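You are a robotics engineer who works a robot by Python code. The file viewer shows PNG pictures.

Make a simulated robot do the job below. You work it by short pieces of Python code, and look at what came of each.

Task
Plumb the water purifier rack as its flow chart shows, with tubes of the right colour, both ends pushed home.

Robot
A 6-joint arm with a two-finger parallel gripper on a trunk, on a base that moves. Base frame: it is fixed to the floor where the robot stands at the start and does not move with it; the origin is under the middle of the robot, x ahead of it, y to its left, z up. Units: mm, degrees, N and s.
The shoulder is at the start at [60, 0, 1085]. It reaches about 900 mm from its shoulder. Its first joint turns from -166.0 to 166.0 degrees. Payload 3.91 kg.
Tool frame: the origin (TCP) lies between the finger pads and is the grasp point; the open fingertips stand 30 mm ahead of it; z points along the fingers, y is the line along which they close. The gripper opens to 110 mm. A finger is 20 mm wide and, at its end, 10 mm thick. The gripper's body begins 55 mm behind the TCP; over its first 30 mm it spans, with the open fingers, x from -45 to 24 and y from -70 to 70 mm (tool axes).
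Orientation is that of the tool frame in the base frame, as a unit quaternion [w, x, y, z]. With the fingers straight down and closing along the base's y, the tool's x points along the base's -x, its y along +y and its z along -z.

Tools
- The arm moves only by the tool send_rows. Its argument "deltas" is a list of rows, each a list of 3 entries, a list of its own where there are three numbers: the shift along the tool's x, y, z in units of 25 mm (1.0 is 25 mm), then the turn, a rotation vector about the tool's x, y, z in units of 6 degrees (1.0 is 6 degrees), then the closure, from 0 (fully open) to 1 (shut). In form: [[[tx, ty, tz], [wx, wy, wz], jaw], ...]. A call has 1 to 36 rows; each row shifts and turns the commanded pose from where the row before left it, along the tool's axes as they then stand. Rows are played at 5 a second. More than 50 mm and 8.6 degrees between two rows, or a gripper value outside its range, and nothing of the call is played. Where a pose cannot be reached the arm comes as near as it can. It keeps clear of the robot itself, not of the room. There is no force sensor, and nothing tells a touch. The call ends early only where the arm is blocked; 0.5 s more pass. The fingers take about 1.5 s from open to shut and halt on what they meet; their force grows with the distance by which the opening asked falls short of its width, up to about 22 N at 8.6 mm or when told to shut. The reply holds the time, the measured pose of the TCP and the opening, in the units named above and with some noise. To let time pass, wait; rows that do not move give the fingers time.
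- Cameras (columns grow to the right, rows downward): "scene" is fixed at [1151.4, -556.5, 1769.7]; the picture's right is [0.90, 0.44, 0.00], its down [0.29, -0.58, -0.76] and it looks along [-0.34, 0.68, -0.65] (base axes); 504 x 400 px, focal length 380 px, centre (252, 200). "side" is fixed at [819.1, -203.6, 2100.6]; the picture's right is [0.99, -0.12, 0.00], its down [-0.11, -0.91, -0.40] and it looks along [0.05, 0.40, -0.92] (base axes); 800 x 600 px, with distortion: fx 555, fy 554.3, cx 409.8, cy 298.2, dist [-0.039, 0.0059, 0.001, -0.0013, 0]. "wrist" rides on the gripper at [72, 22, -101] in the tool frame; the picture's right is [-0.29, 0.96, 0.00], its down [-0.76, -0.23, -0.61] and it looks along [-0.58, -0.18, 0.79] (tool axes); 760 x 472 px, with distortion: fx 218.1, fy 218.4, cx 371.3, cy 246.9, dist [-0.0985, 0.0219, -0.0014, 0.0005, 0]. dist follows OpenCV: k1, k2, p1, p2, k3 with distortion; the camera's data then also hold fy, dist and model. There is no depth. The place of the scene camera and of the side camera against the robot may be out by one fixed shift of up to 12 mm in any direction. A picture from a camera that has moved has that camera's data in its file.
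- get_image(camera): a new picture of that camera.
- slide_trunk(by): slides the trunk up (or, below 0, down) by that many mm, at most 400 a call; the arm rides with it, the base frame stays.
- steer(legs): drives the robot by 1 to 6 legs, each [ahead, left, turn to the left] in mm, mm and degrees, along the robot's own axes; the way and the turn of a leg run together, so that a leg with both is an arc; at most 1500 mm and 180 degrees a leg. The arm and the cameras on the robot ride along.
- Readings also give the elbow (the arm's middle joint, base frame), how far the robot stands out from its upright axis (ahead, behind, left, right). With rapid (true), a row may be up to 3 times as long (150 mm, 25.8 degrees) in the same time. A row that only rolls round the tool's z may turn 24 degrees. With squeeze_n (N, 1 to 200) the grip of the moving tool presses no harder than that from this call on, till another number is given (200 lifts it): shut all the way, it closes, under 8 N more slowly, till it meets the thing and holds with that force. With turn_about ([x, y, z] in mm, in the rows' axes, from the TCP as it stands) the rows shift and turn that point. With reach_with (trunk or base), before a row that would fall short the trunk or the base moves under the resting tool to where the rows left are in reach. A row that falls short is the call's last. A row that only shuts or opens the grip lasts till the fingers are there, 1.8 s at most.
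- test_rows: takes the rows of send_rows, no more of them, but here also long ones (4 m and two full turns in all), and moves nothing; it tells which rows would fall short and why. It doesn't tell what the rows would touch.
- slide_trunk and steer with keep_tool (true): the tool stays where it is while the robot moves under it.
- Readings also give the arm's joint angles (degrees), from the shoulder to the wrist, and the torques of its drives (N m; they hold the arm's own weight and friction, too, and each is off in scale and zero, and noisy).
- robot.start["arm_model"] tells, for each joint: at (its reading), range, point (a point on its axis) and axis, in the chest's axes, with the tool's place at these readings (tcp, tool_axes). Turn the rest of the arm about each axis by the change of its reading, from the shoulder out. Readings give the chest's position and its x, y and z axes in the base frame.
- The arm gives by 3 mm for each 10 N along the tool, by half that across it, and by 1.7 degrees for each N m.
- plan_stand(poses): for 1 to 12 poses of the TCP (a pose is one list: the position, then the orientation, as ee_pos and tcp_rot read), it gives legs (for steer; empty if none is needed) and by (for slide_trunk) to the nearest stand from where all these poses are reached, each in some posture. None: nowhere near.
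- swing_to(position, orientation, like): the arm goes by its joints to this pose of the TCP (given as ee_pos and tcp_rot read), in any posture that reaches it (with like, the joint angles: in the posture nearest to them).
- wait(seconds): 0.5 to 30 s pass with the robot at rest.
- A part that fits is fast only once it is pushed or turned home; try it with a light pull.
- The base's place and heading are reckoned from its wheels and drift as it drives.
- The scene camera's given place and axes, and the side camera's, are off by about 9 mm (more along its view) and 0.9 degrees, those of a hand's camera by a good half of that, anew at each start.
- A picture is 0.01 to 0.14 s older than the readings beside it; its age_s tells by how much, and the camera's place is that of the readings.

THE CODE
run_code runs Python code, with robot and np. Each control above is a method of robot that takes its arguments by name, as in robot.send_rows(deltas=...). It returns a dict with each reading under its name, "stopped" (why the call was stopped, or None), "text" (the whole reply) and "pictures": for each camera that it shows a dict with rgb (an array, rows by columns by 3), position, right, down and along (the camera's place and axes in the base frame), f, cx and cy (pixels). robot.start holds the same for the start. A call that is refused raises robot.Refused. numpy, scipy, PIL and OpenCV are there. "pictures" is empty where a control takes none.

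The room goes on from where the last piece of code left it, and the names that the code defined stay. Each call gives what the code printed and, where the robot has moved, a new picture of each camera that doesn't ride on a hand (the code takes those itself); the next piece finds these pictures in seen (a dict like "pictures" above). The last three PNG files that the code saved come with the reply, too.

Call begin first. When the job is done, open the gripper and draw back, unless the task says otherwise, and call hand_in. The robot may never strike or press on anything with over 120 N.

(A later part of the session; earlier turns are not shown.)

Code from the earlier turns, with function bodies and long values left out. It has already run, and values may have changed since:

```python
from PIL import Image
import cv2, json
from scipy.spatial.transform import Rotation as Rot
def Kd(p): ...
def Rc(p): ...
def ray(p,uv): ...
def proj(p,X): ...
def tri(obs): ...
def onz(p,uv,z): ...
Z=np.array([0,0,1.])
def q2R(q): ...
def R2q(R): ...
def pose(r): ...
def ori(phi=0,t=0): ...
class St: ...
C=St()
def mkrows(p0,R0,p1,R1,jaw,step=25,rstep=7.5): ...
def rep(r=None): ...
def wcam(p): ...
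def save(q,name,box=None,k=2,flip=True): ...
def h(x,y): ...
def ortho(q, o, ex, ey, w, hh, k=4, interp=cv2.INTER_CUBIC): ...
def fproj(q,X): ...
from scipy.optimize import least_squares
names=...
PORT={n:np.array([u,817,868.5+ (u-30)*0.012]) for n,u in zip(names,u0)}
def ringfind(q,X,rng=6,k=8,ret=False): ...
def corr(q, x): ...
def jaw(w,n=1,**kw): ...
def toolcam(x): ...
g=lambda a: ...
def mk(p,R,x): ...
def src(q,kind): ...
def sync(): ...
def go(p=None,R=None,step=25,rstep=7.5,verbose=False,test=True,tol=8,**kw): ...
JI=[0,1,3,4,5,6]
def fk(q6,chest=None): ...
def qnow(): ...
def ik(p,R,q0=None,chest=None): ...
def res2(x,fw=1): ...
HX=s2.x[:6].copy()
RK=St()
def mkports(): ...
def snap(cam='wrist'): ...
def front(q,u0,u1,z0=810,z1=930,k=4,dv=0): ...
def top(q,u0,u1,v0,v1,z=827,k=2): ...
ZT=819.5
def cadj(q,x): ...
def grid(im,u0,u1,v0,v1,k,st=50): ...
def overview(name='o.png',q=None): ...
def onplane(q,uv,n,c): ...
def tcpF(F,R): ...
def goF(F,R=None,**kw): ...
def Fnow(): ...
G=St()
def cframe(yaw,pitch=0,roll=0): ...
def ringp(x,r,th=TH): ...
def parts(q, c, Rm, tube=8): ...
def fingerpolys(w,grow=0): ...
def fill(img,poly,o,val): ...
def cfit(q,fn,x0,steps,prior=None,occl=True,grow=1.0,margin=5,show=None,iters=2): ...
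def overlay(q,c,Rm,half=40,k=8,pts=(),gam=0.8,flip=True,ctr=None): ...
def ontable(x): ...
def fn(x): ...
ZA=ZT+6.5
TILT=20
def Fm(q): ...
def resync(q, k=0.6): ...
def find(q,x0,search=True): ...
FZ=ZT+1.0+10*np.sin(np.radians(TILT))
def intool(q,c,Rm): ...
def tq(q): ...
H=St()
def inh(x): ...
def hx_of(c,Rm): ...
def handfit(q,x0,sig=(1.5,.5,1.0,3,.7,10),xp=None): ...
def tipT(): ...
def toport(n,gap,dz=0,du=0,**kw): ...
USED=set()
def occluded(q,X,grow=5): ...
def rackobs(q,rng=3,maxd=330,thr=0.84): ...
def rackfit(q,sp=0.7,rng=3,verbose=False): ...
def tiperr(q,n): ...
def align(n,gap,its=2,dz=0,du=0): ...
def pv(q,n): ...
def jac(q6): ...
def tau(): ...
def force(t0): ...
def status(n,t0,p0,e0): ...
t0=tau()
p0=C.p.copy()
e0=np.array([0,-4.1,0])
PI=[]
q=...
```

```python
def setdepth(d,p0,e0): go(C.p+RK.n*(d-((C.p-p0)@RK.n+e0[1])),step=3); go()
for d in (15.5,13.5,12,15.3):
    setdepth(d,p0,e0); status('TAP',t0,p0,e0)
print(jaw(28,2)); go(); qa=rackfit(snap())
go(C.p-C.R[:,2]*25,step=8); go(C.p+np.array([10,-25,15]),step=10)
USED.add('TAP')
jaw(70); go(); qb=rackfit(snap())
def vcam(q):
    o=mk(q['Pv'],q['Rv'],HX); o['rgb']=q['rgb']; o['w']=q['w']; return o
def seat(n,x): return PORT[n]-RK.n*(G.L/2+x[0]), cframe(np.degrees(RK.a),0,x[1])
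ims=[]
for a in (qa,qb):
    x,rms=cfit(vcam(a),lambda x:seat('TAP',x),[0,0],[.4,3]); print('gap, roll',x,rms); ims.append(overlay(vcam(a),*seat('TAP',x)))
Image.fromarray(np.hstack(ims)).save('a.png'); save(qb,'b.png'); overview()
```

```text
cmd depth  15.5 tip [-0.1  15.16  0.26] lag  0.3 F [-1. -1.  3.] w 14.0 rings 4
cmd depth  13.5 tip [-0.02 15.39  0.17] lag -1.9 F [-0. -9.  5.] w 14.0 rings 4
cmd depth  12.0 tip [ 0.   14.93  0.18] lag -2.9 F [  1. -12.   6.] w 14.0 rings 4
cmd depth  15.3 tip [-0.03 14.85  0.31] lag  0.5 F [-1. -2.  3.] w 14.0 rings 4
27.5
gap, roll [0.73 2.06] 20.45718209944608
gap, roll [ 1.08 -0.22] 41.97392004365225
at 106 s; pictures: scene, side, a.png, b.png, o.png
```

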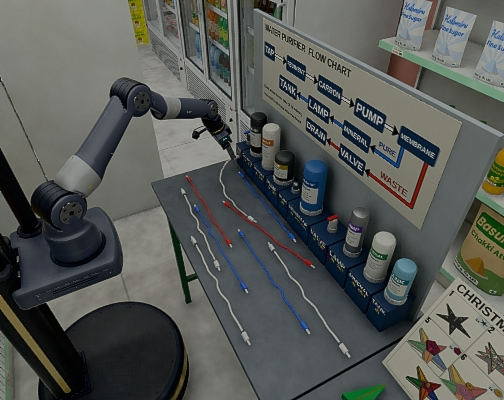

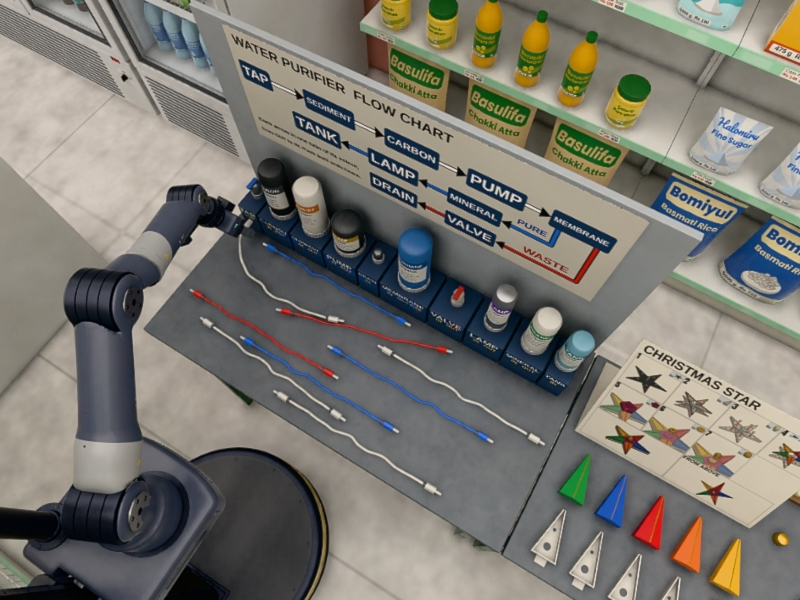

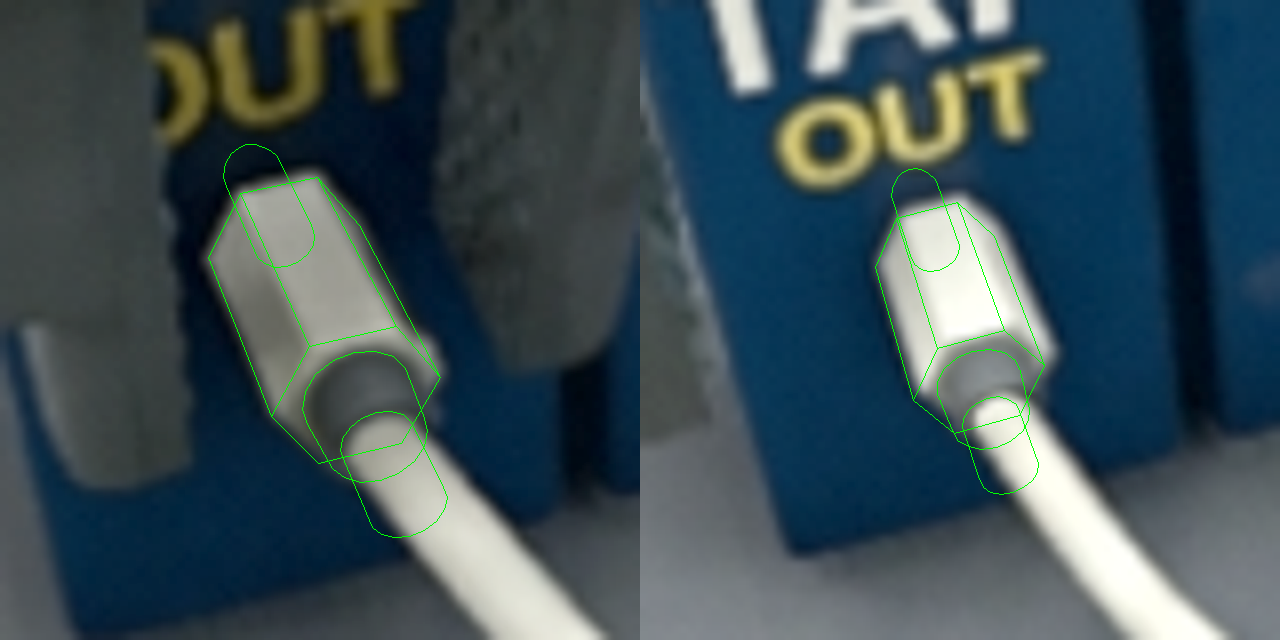

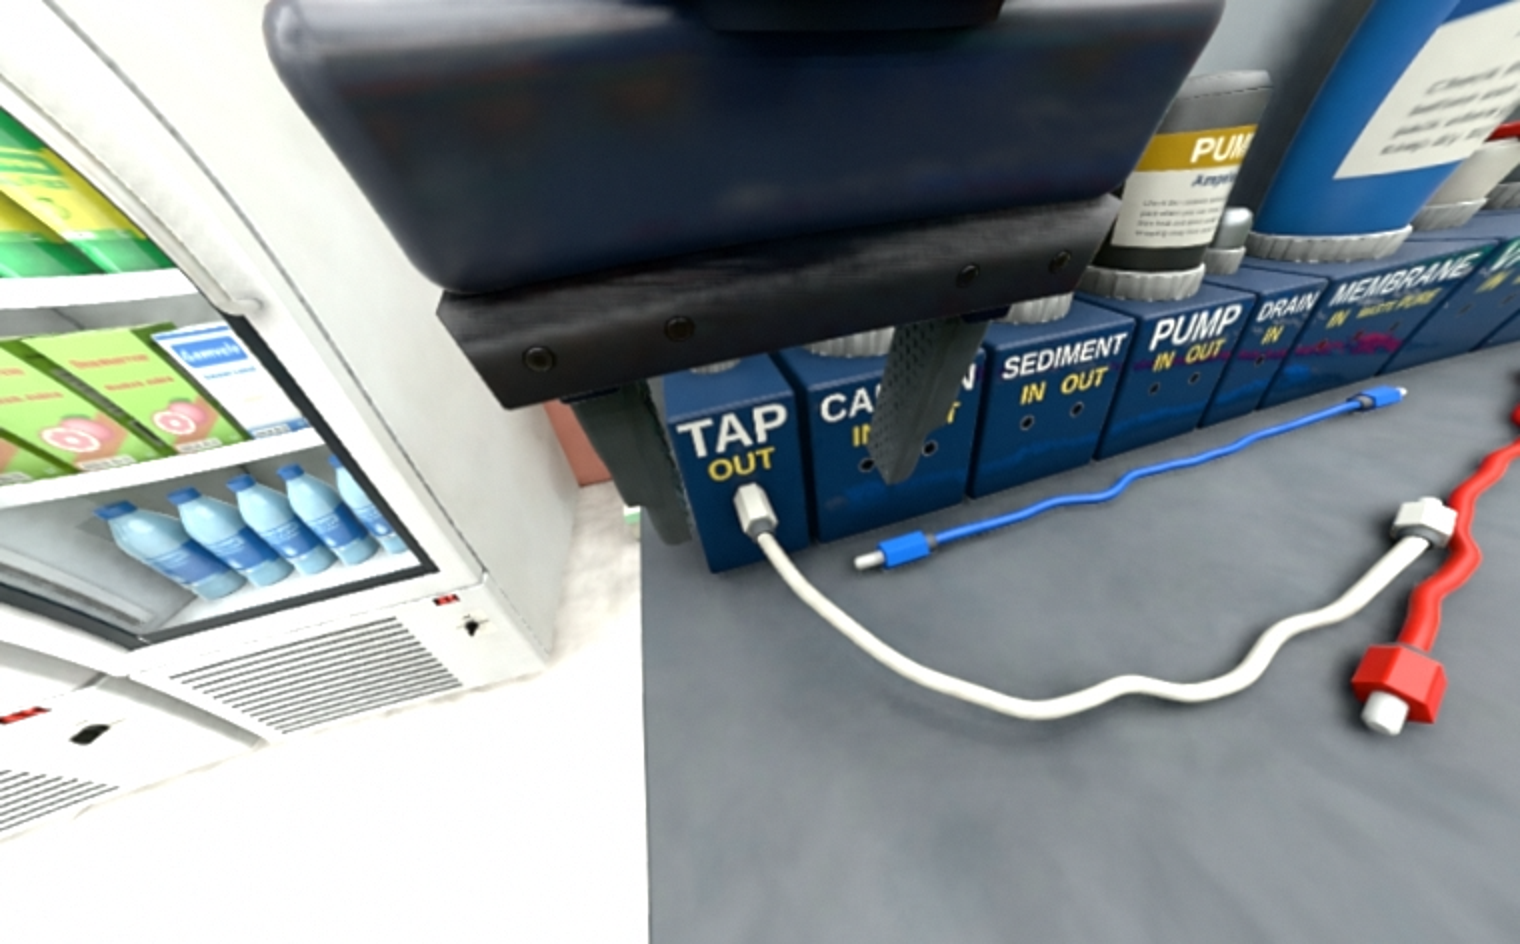

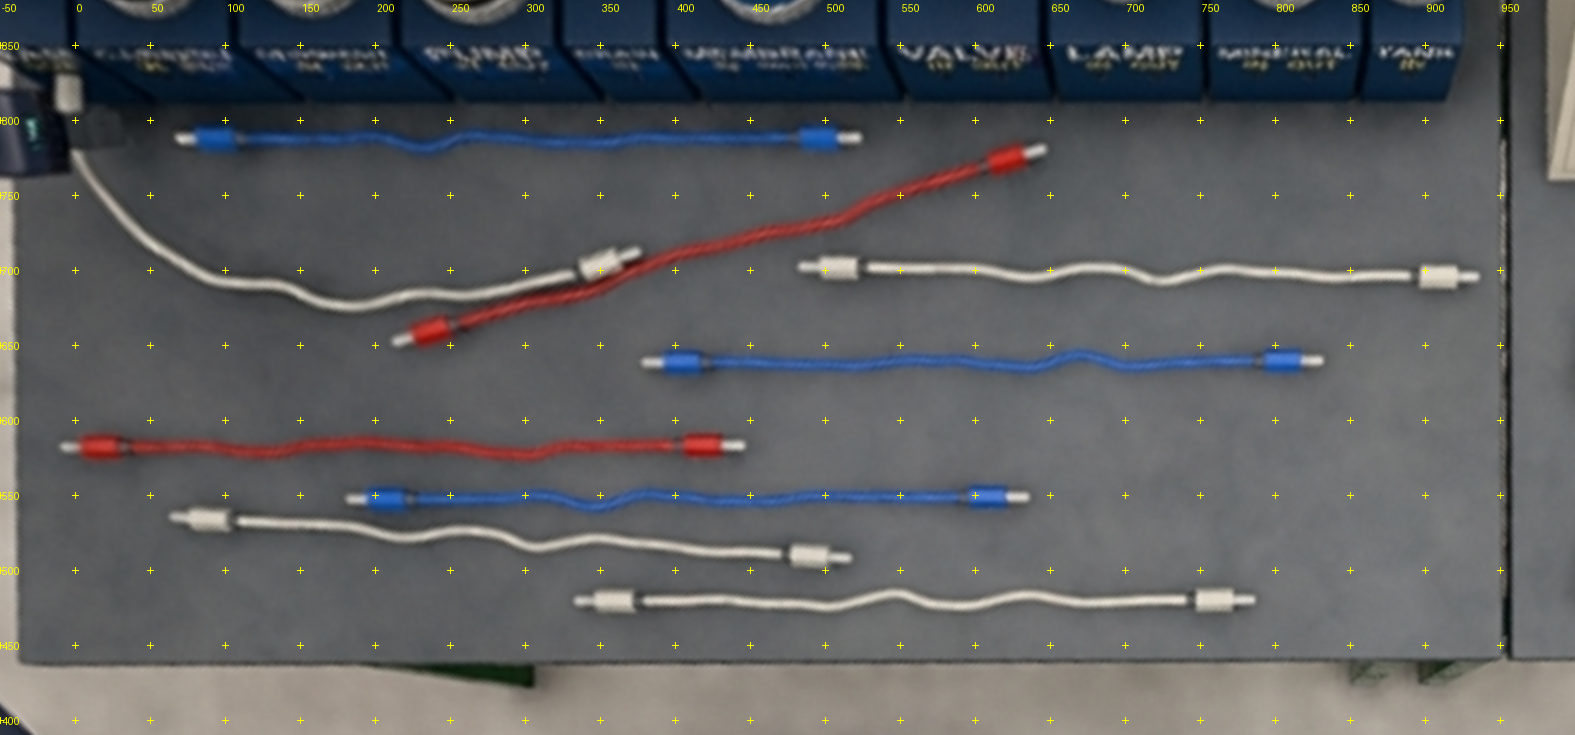

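```python
def wrap60(r): return (r+30)%60-30
def ontable(x):
    ro=x[3] if len(x)>3 else 0
    return np.array([x[0],x[1],ZT+G.r*np.cos(np.radians(30-abs(wrap60(ro))))]),cframe(x[2],0,ro)
def find(q,x0,coarse=True):
    x0=np.r_[x0,0][:4].astype(float); x=x0.copy()
    if coarse:
        x[:3],rms=cfit(q,lambda y:ontable(np.r_[y,x0[3]]),x0[:3],[1.2,1.2,4],margin=9,iters=2)
    x,rms=cfit(q,ontable,x,[.4,.4,1.5,4],margin=5,iters=2,prior=lambda y:np.array([(y[3]-x0[3])/4]))
    return x,rms
def hover(x0,w=40,zz=852,via=None):
    R=ori(x0[2],TILT)
    if abs(C.last['gripper_width']-w)>2: jaw(w)
    if via: 
        goF([Fnow()[0],Fnow()[1],max(via,Fnow()[2])]); goF([x0[0],x0[1],via],R)
    goF([x0[0],x0[1],zz],R,step=15); go(); q=snap(); resync(q)
    x,rms=find(q,x0); print('hover fit',x,round(rms,1),'q',qnow())
    H.t=x; H.im=[overlay(q,*ontable(x),k=5)]
    return x
def grasp(w=25,back=0.0):
    x=H.t; R=ori(x[2],TILT); d=cframe(x[2])[:,0]
    jaw(w)
    goF(np.array([x[0],x[1],838])-d*back,R,step=8); go(); q=snap(); resync(q)
    x1,rms=find(q,x,False)
    if np.abs(x1-x)[:2].max()>2.5: raise RuntimeError(f'fits disagree {x} {x1}')
    x=(x+x1)/2
    goF(np.array([x[0],x[1],FZ])-d*back,ori(x[2],TILT),step=5); go(); q=snap()
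    x2,rms=find(q,x,False); H.im.append(overlay(q,*ontable(x2),k=5))
    H.pre=hx_of(*intool(q,*ontable(x2))); H.pre[5]=x2[3]
    print('low fit',x2,round(rms,1),'F',Fm(q),'pre',H.pre)
    jaw(0); go(); H.q0=snap(); print('width',H.q0['w'])
    goF(Fnow()+[0,0,12],step=6); go(); q=snap(); hand(q,first=True)
def hand(q,first=False):
    if first:
        H.x=np.array([H.pre[0],-0.2,H.pre[2],0,0,H.pre[5]])
        if q['w']<13.0:
            H.x[2]+=ZT+7.5-ontable(np.r_[H.t[:3],H.pre[5]])[0][2]; H.x[5]=30*np.sign(H.pre[5]+1e-6)
    b=H.x.copy()
    def fn(y): return inh([y[0],b[1],b[2],y[1],0,y[2]])
    y,rms=cfit(tq(q),fn,b[[0,3,5]],[.4,1.5,3],prior=lambda y:(y-b[[0,3,5]])/[1,1,3]*1.5,grow=0.8,margin=4)
    H.x[[0,3,5]]=y; print('in hand',H.x,round(rms,1),'w',q['w']); H.im.append(overlay(tq(q),*inh(H.x),k=5))
def showH(name='a.png'): 
    ims=H.im[-4:]; Image.fromarray(np.hstack(ims)).save(name)
goF([70,700,930]); 
hover([239,658,106.7],via=930); grasp(22); showH()
```

```text
hover fit [240.2  658.49 106.8    0.32] 13.7 q [   2.9   58.5   68.9   22.1   60.9 -120.8]
low fit [239.26 658.57 106.61  -0.29] 14.1 F [240.57 659.23 828.14] pre [ 1.46  0.26 -2.12  0.    0.   -0.29]
width 13.8
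in hand [ 3.93 -0.2  -2.12  0.73  0.    2.2 ] 11.8 w 13.8
at 119 s; pictures: scene, side, a.png
```

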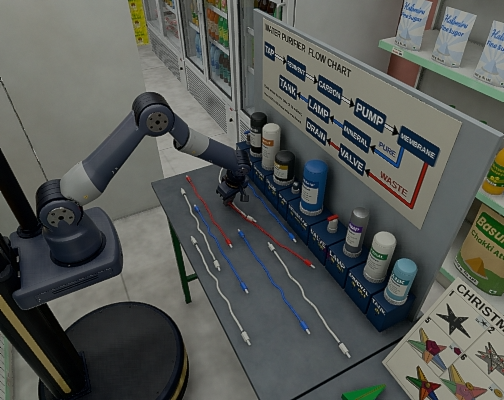

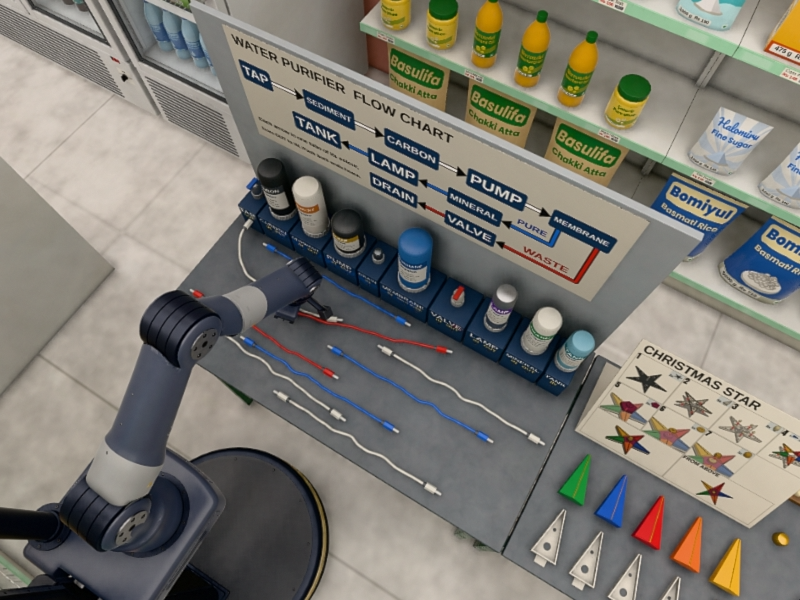

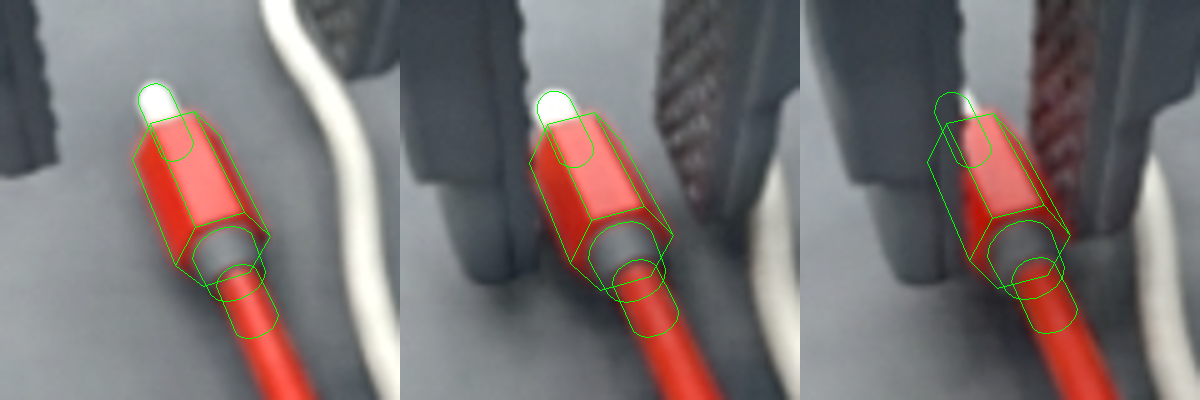

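```python
def putdown(w=26,up=60):
    F=Fnow(); goF([F[0],F[1],max(FZ,ZA-H.x[2])+1.0],step=6); jaw(w); go(C.p+[0,0,up],step=15)
goF([200,625,838],ori(100,TILT),step=10); goF([40,613,838],ori(90,TILT),step=12)
putdown(); goF([60,560,950]); overview()
```

```text
at 128 s; pictures: scene, side, o.png
```

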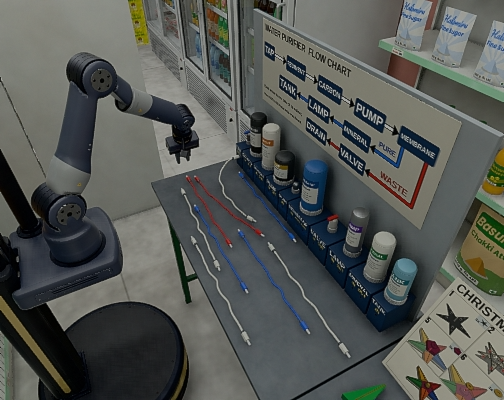

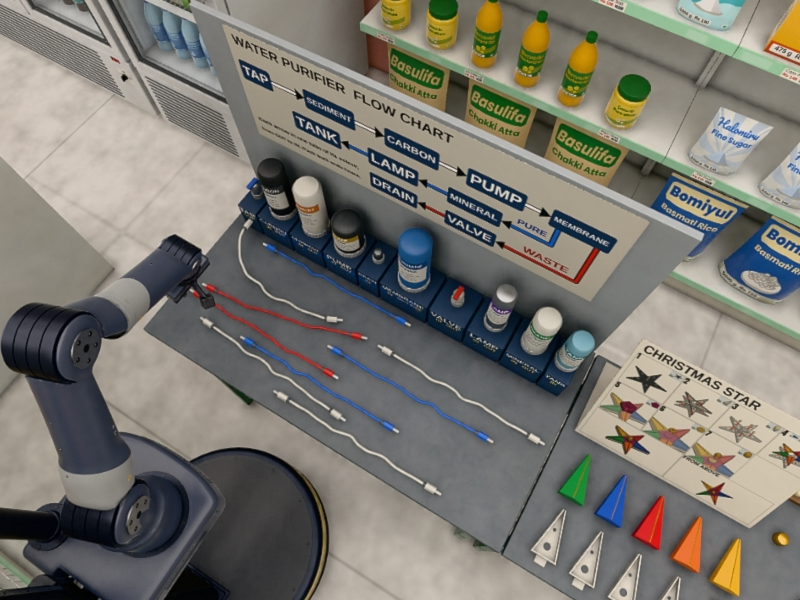

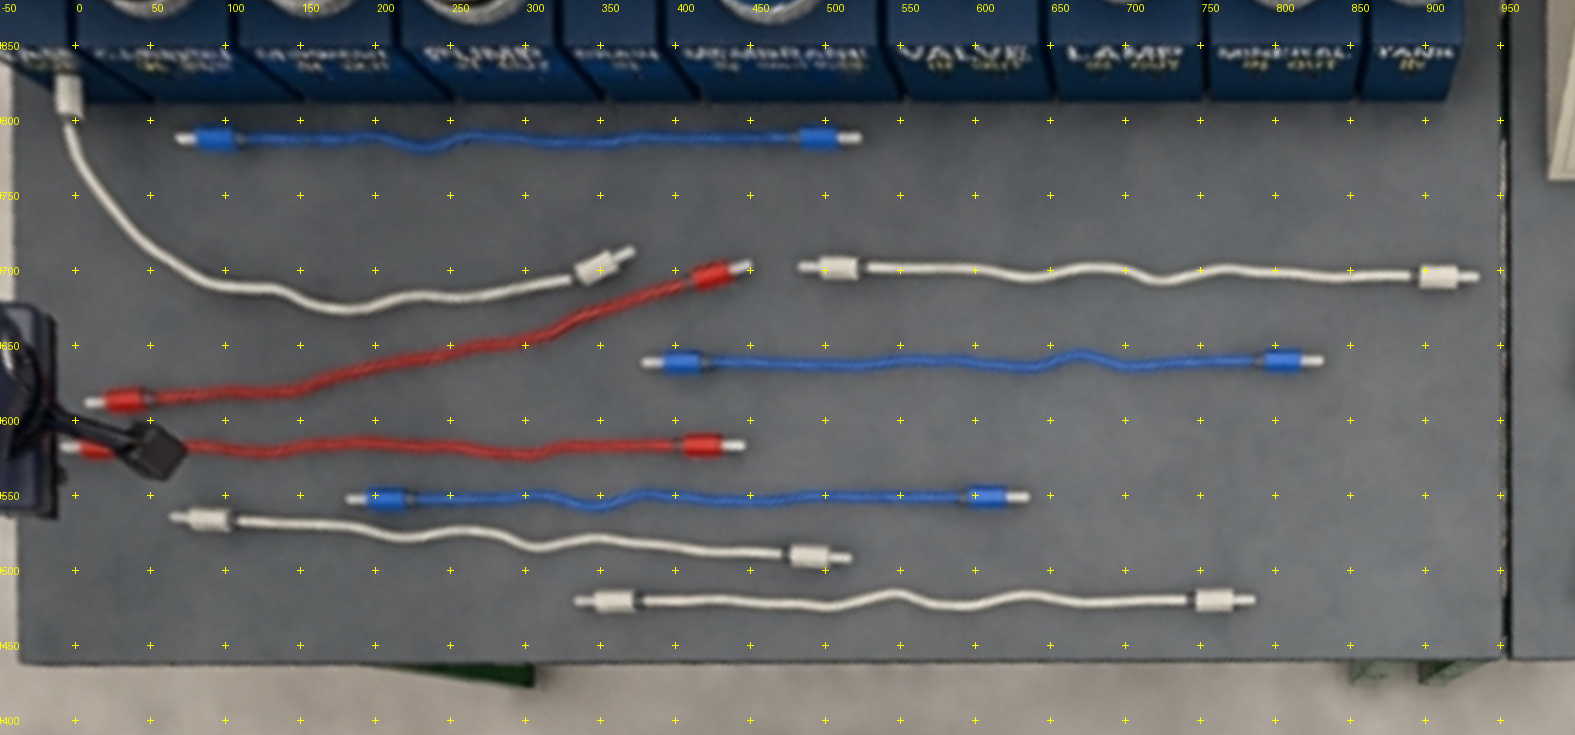

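```python
goF([250,620,930],ori(0,10)); goF([424,697,900],ori(-73,TILT))
hover([424,697,-73]); grasp(25); showH()
goF([430,690,875],step=12); goF([430,608,875],ori(-95,TILT),step=12); goF([500,600,845],ori(-95,TILT),step=12)
print(ik(tcpF([880,594,826],ori(-90,TILT)),ori(-90,TILT),qnow()))
goF([700,594,838],ori(-90,TILT),step=15)
overview()
```

```text
hover fit [424.12 695.24 -73.42  -1.92] 15.7 q [  6.1  57.9  69.9 -25.7  47.3  84.6]
low fit [424.11 695.   -73.28  -1.76] 18.0 F [424.02 695.09 824.5 ] pre [ 0.06 -0.12  1.6   0.    0.   -1.76]
width 13.4
in hand [ 1.3  -0.2   1.6   0.2   0.    1.72] 15.7 w 13.4
(array([ 48.63,  83.59,  20.08, -15.14,  62.12,  47.92]), np.float64(3.7039553266962945e-13))
at 151 s; pictures: scene, side, a.png, o.png
```

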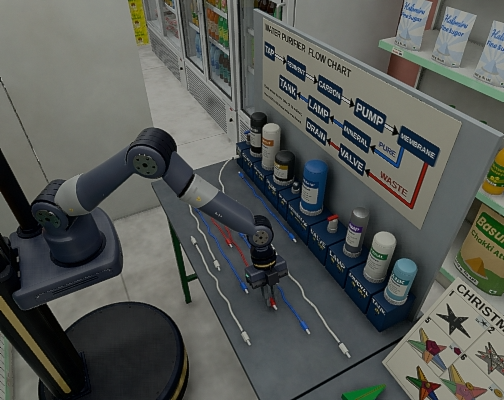

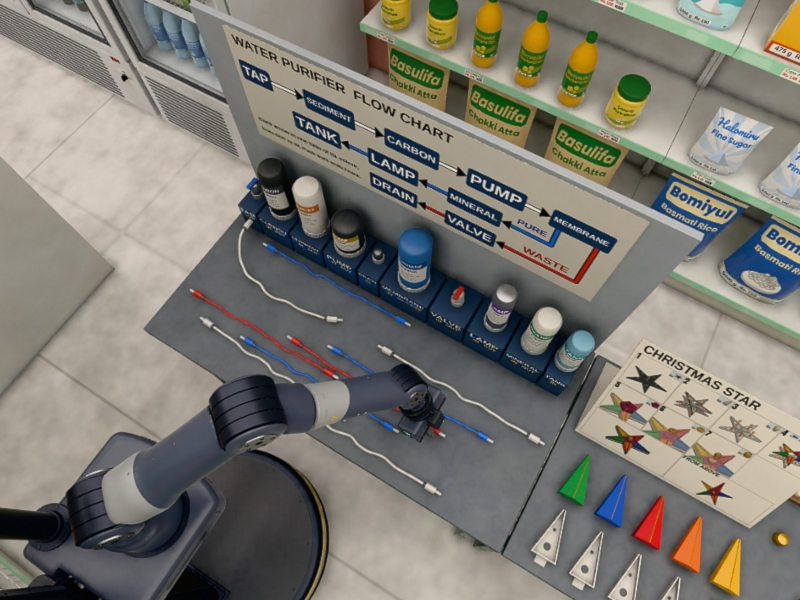

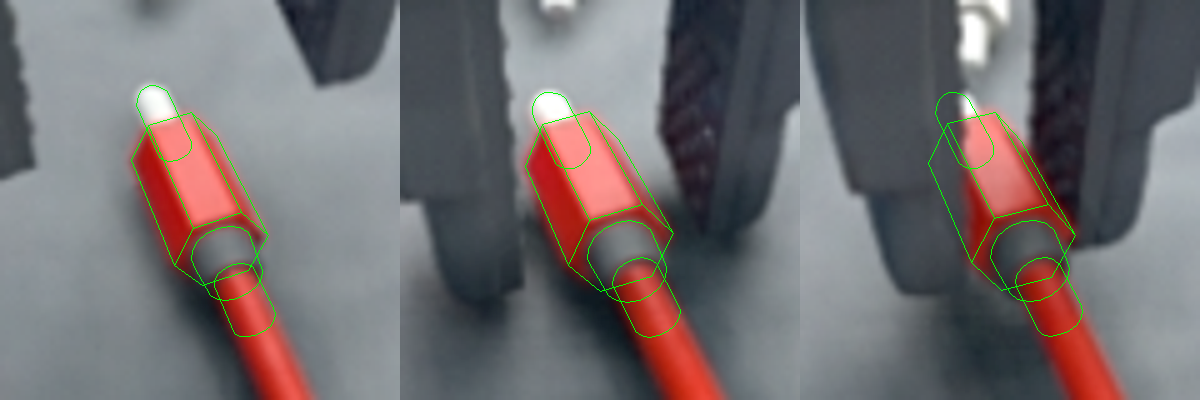

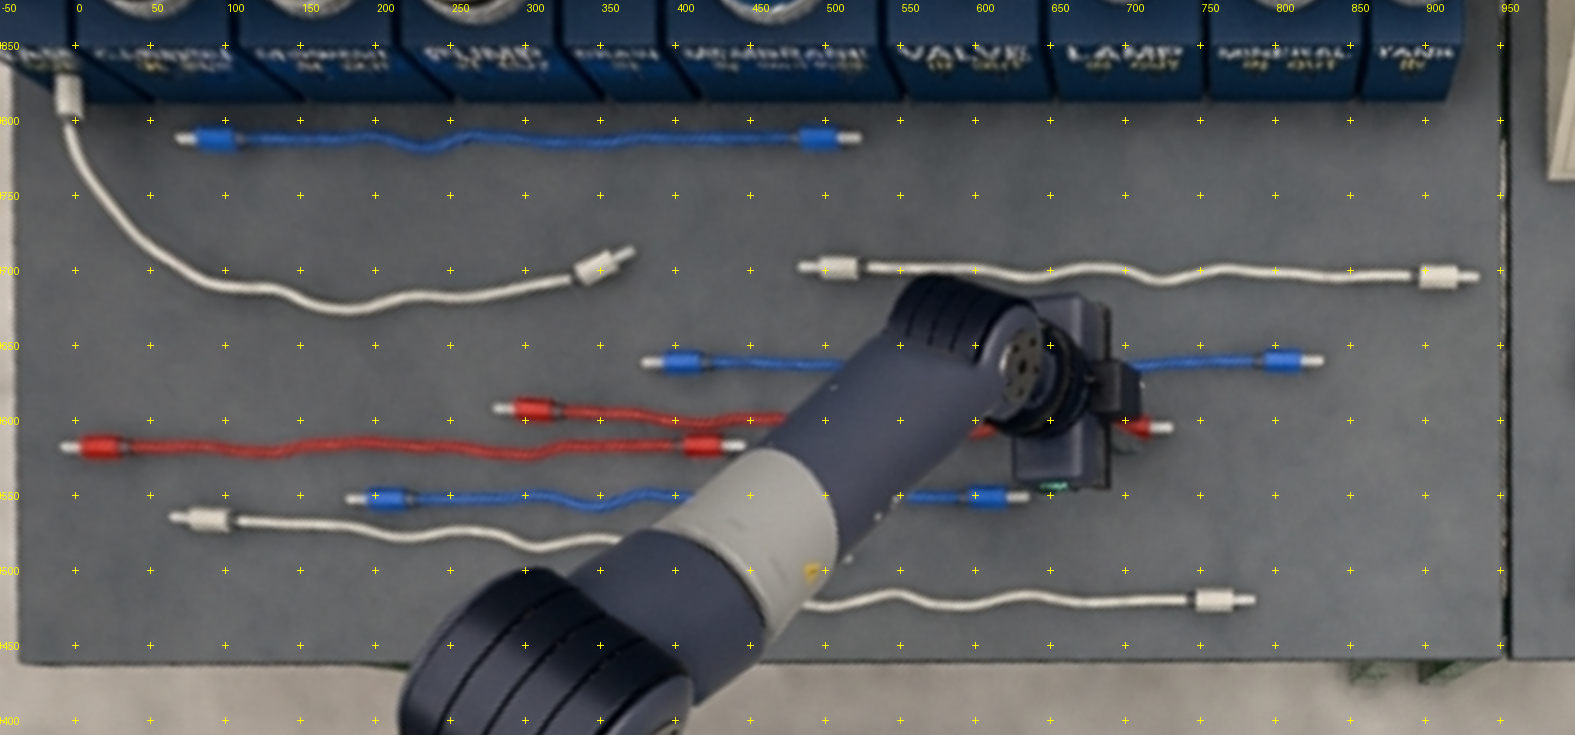

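```python
goF([868,594,838],step=15); putdown(26,50)
goF([600,640,900]); hover([348,702,-65]); grasp(25); showH()
```

```text
hover fit [346.77 700.96 -66.51  -0.18] 16.8 q [ -1.3  57.1  71.9 -26.   46.1  84.3]
low fit [346.3  700.05 -67.07   0.88] 21.1 F [345.67 699.94 823.93] pre [ 0.62 -0.13  2.12  0.    0.    0.88]
width 13.8
in hand [ 1.24 -0.2   2.12  2.33  0.    1.3 ] 18.8 w 13.8
at 169 s; pictures: scene, side, a.png
```

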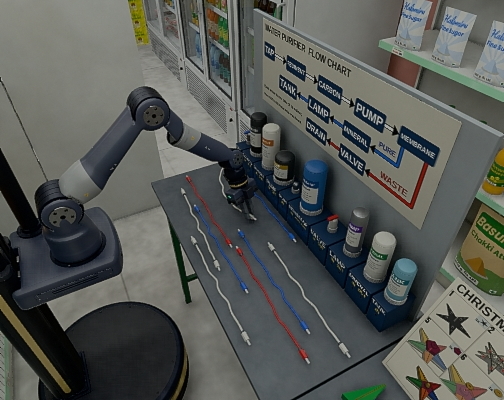

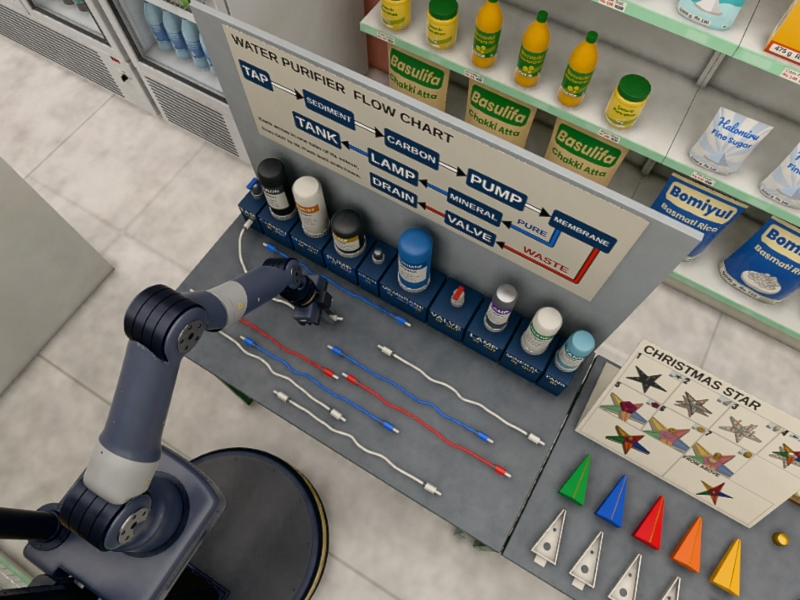

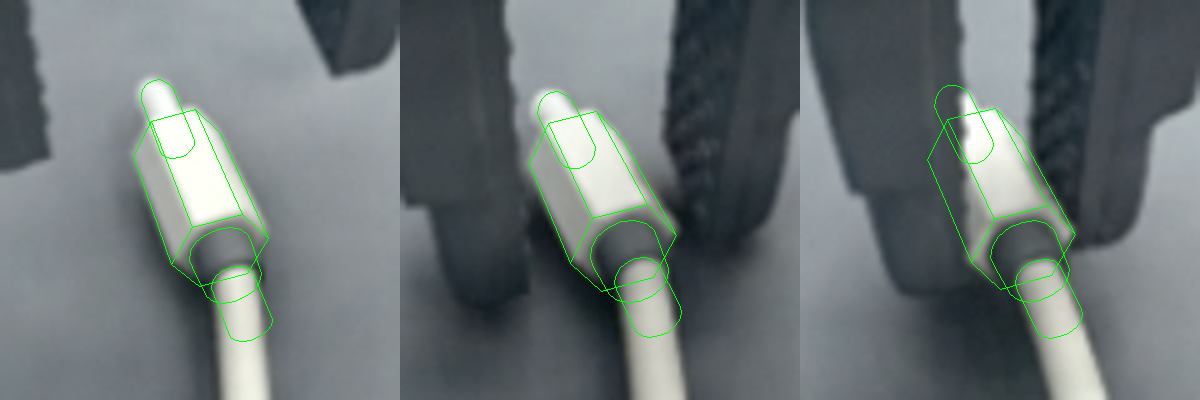

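```python
def toport(n,gap,dz=0,du=0,**kw):
    R=ori(np.degrees(RK.a),TILT+np.clip(H.x[3]*0.5,-3,6))
    tip=PORT[n]-RK.n*gap+Z*dz+RK.u*du
    return go(tip-R@tipT(),R,**kw)
def align(n,gap,its=2,dz=0,du=0,gain=1.0):
    for i in range(its):
        go(); q=rackfit(snap()); e=tiperr(q,n)
        d=(np.array([du,-gap,dz])-e)
        if np.abs(d).max()<0.35: break
        d*=gain
        go(C.p+RK.u*d[0]+RK.n*d[1]+Z*d[2],step=5)
    return q,e
def approach(n,dz=0,du=0):
    toport(n,30,step=10,rstep=5); go(); q=snap(); resync(q); hand(q)
    toport(n,12,step=6); align(n,12,1,dz,du); align(n,4,1,dz,du); align(n,4,2,dz,du,0.6)
    go(); q=rackfit(snap(),verbose=True); e=tiperr(q,n); print('ready',n,e); H.e0=e; H.qr=q; H.im.append(overlay(tq(q),*inh(H.x),k=5,pts=[q['Rv'].T@(PORT[n]-q['Pv'])]))
LOG={}
def push(n,maxlag=9.5):
    H.t0=t0=tau();H.p0=p0=C.p.copy();e0=H.e0; home=False; log=[]
    def st():
        q=rackfit(snap()); e=tiperr(q,n); cmd=(C.p-p0)@RK.n+e0[1]; F=force(t0); log.append(f'{cmd:.0f}:{e[1]:.1f}/{F[1]:.0f}N'); return q,e,cmd,F
    for d in [0.5,2.5,4.5,7,10,13,15,17,18.5,20,21.5,23,24.5,26]:
        setdepth(d,p0,e0); q,e,cmd,F=st(); lag=cmd-e[1]
        if e[1]<3 and lag>3: print('blocked at the mouth',e,F); break
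        if e[1]>13.6 and (lag>6.5 or F[1]>21): home=True; break
        if lag>maxlag or F[1]>32: break
    print(' '.join(log),'| side',e[[0,2]],'F',F.round())
    x_old=H.x.copy(); hand(q); slip=H.x-x_old; H.x=x_old
    H.depth=e[1]; print('home' if home else 'NOT HOME','slip',slip[[0,3]])
    if not home or slip[0]<-1.8:
        setdepth(e[1],p0,e0); return False
    log=[]; ds=[]
    for d in (e[1]-0.3,e[1]-3.8,e[1]-0.3):
        setdepth(d,p0,e0); q,e2,cmd,F=st(); ds.append(e2[1])
    print('pull',' '.join(log)); LOG[n]=(e[1],ds)
    return ds[1]>e[1]-1.5
def release(n,w=25):
    USED.add(n); jaw(w,2); go(); q=rackfit(snap())
    x,rms=cfit(vcam(q),lambda x:seat(n,x),[0,H.x[5]],[.4,3]); print('seat gap, roll',x,round(rms,1)); H.im.append(overlay(vcam(q),*seat(n,x),k=5))
    go(C.p-C.R[:,2]*25,step=8); go(C.p+np.array([0,-25,25]),step=15)
goF([310,715,872],ori(-45,TILT),step=12,rstep=5); goF([230,735,872],ori(-10,TILT),step=12,rstep=5)
approach('SED_I'); 
if push('SED_I'): release('SED_I')
showH(); overview()
```

```text
in hand [ 1.41 -0.2   2.12  4.12  0.    0.52] 14.9 w 13.8
rackfit ['CARB_I', 'CARB_O', 'PUMP_I', 'PUMP_O', 'DRAIN'] [ 0.18 -0.41 -0.19] [-0.    0.04 -0.01] res px 0.04
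ready SED_I [-0.18 -4.43  0.24]
0:1.0/-0N 3:2.4/1N 4:4.8/2N 7:5.7/5N 10:8.3/5N 13:9.8/10N 15:10.6/14N 17:11.4/17N 18:12.1/21N 20:15.1/17N 22:15.8/19N 23:15.8/23N | side [0.32 1.35] F [-2. 23. -5.]
in hand [ 1.41 -0.2   2.12  4.62  0.   -1.65] 14.7 w 13.8
home slip [-0.    0.49]
pull 16:15.7/4N 12:15.6/-9N 16:15.6/-0N
seat gap, roll [ 0.93 -3.28] 17.4
at 195 s; pictures: scene, side, a.png, o.png
```

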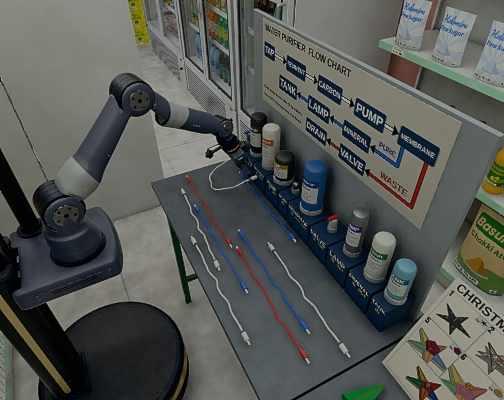

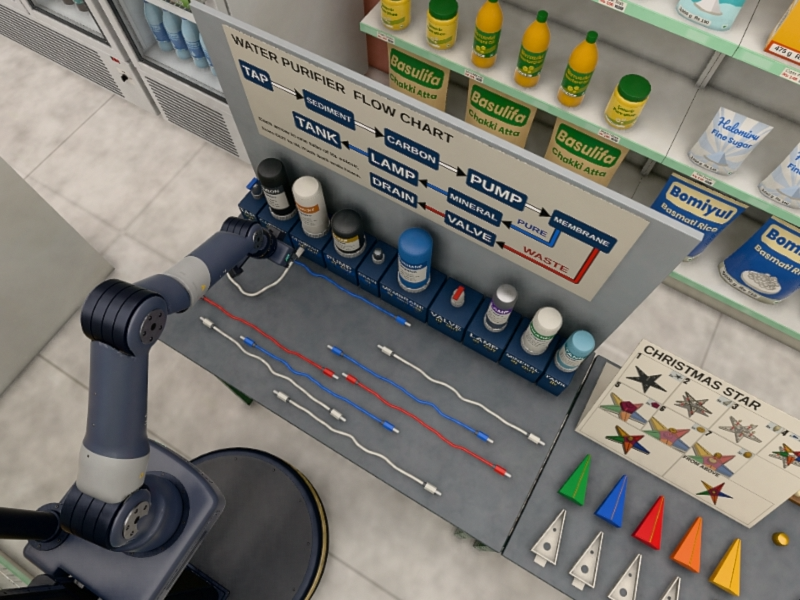

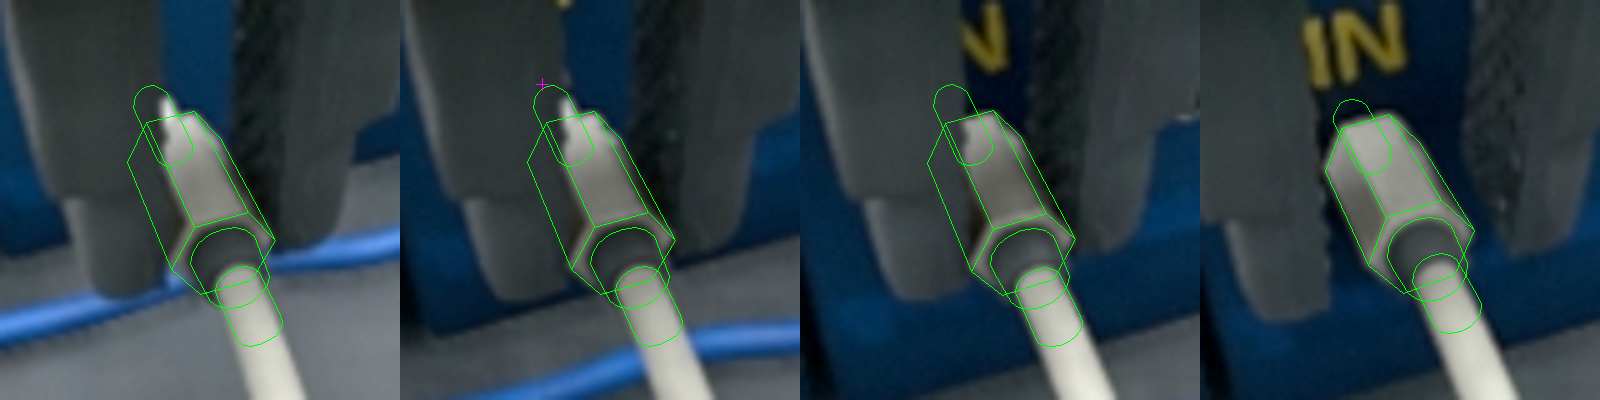

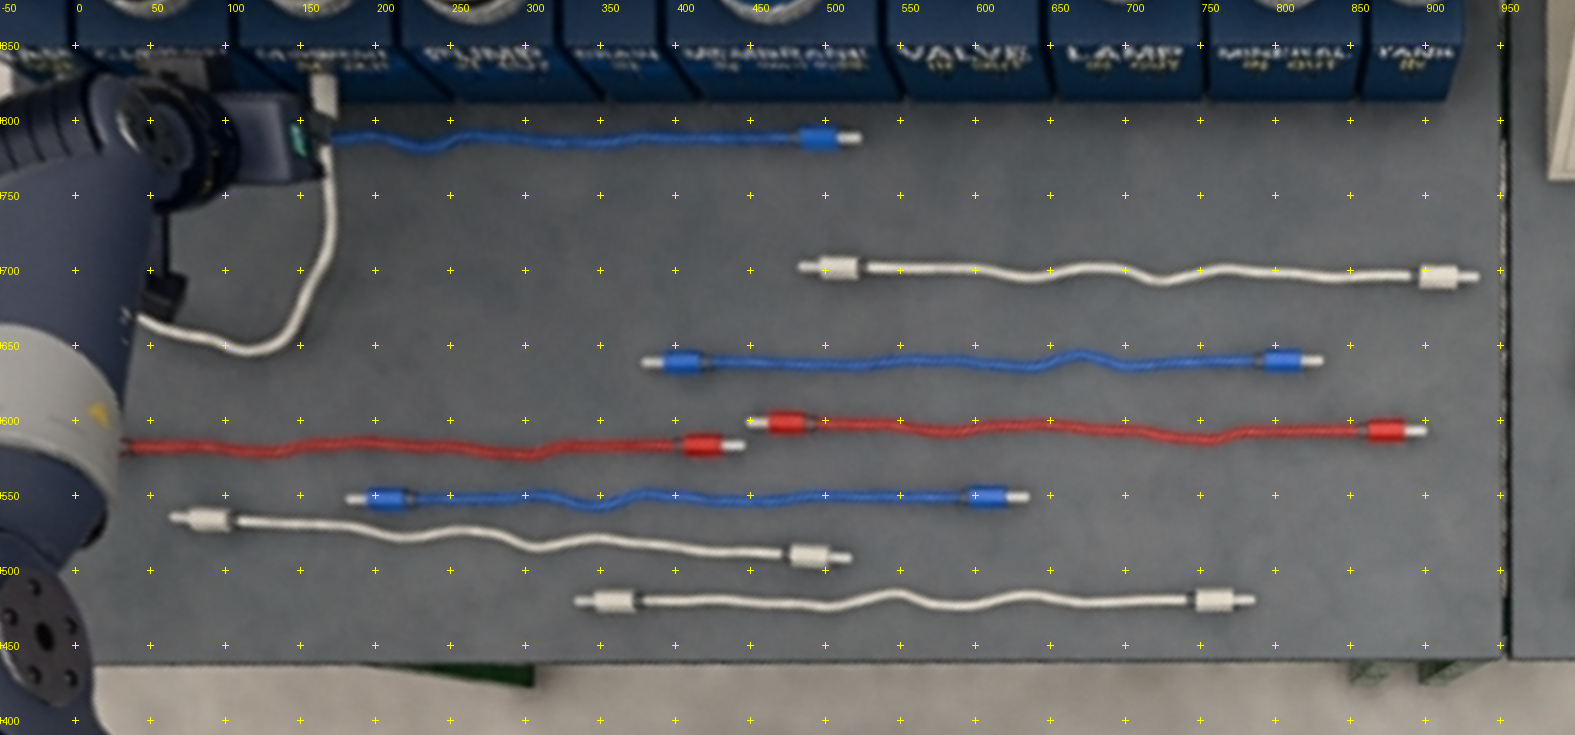

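```python
def approach(n,dz=0,du=0,pitch=1.0):
    if pitch is not None: H.x[3]=pitch
    toport(n,25,dz=25,step=12,rstep=5); toport(n,25,step=8); go(); q=snap(); resync(q); hand(q)
    if pitch is not None and -2<H.x[3]<6: H.x[3]=pitch
    toport(n,12,step=6); align(n,12,1,dz,du); align(n,4,1,dz,du); align(n,4,2,dz,du,0.6)
    go(); q=rackfit(snap(),verbose=True); e=tiperr(q,n); print('ready',n,e); H.e0=e; H.qr=q; H.im.append(overlay(tq(q),*inh(H.x),k=5,pts=[q['Rv'].T@(PORT[n]-q['Pv'])]))
goF([300,690,930],ori(45,TILT)); goF([508,702,900],ori(90,TILT))
hover([508,702,90]); grasp(25)
goF([450,702,860],step=12); goF([280,702,900],step=15); goF([120,705,900],ori(70,TILT),step=12,rstep=5)
approach('CARB_I'); showH(); save(H.qr,'b.png',k=1.5)
```

```text
hover fit [509.29 701.48  89.51   0.  ] 14.4 q [  28.3   71.5   41.1   18.4   77.5 -122.9]
low fit [508.3  701.77  89.06  -2.67] 17.5 F [509.77 701.91 824.96] pre [ 1.48  0.15  1.2   0.    0.   -2.67]
width 13.7
in hand [ 2.67 -0.2   1.2   3.01  0.   -1.61] 13.2 w 13.7
in hand [ 2.4  -0.2   1.2   1.93  0.   -1.86] 22.0 w 13.7
rackfit ['SED_O', 'PUMP_I', 'PUMP_O'] [ 0.15 -0.01 -0.08] [-0.    0.01  0.  ] res px 0.02
ready CARB_I [-0.09 -3.97 -0.39]
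at 225 s; pictures: scene, side, a.png, b.png
```

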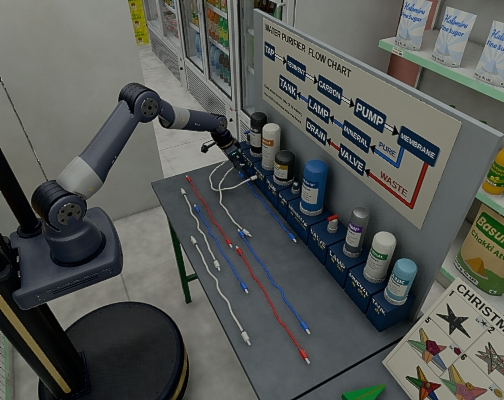

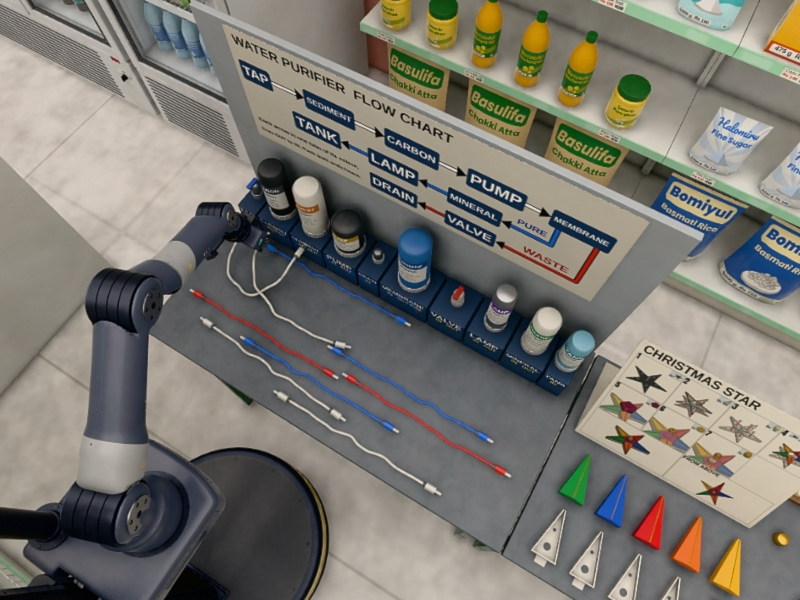

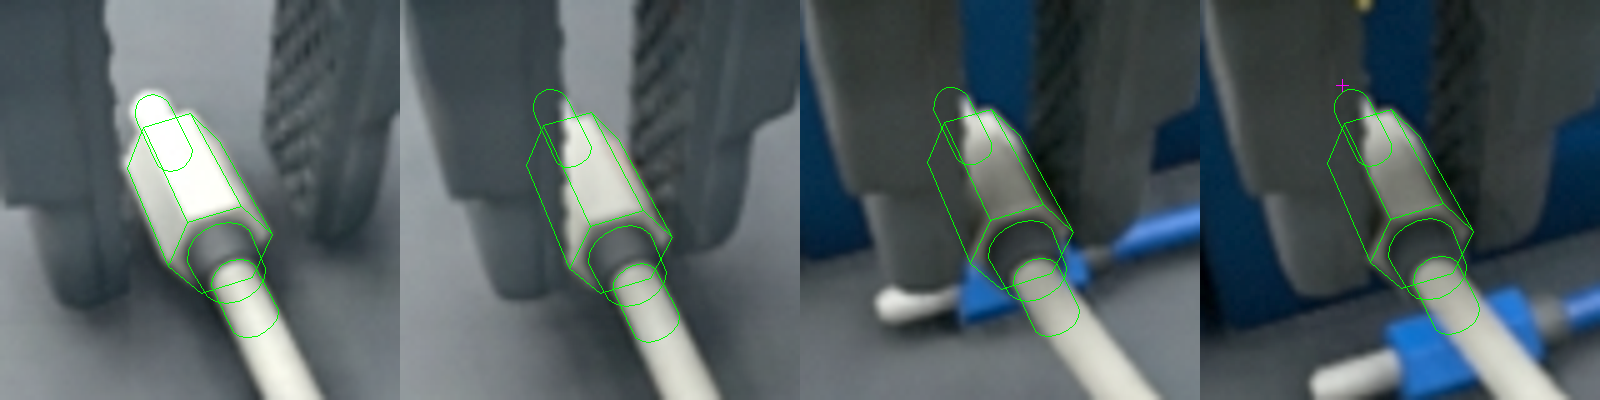

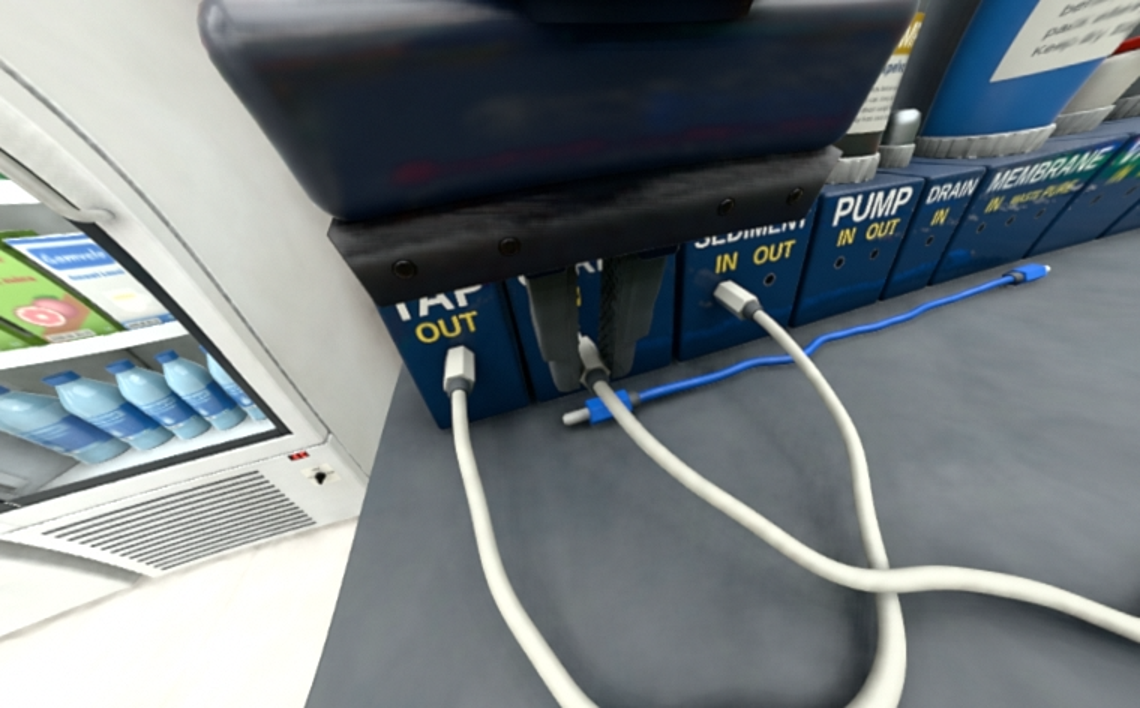

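```python
if push('CARB_I'): release('CARB_I')
showH(); overview()
```

```text
1:0.6/0N 3:1.9/-0N 4:4.2/2N 7:5.9/6N 10:8.8/4N 13:10.1/9N 15:10.4/12N 17:11.4/17N 18:14.9/13N 20:15.6/14N 21:15.8/18N 23:15.2/21N | side [0.05 0.25] F [-2. 21. -3.]
in hand [ 2.01 -0.2   1.2   1.51  0.   -1.39] 16.4 w 13.7
home slip [-0.39  0.51]
pull 15:15.5/-5N 11:15.3/-13N 15:14.8/-1N
seat gap, roll [ 1.09 -1.3 ] 15.1
at 242 s; pictures: scene, side, a.png, o.png
```

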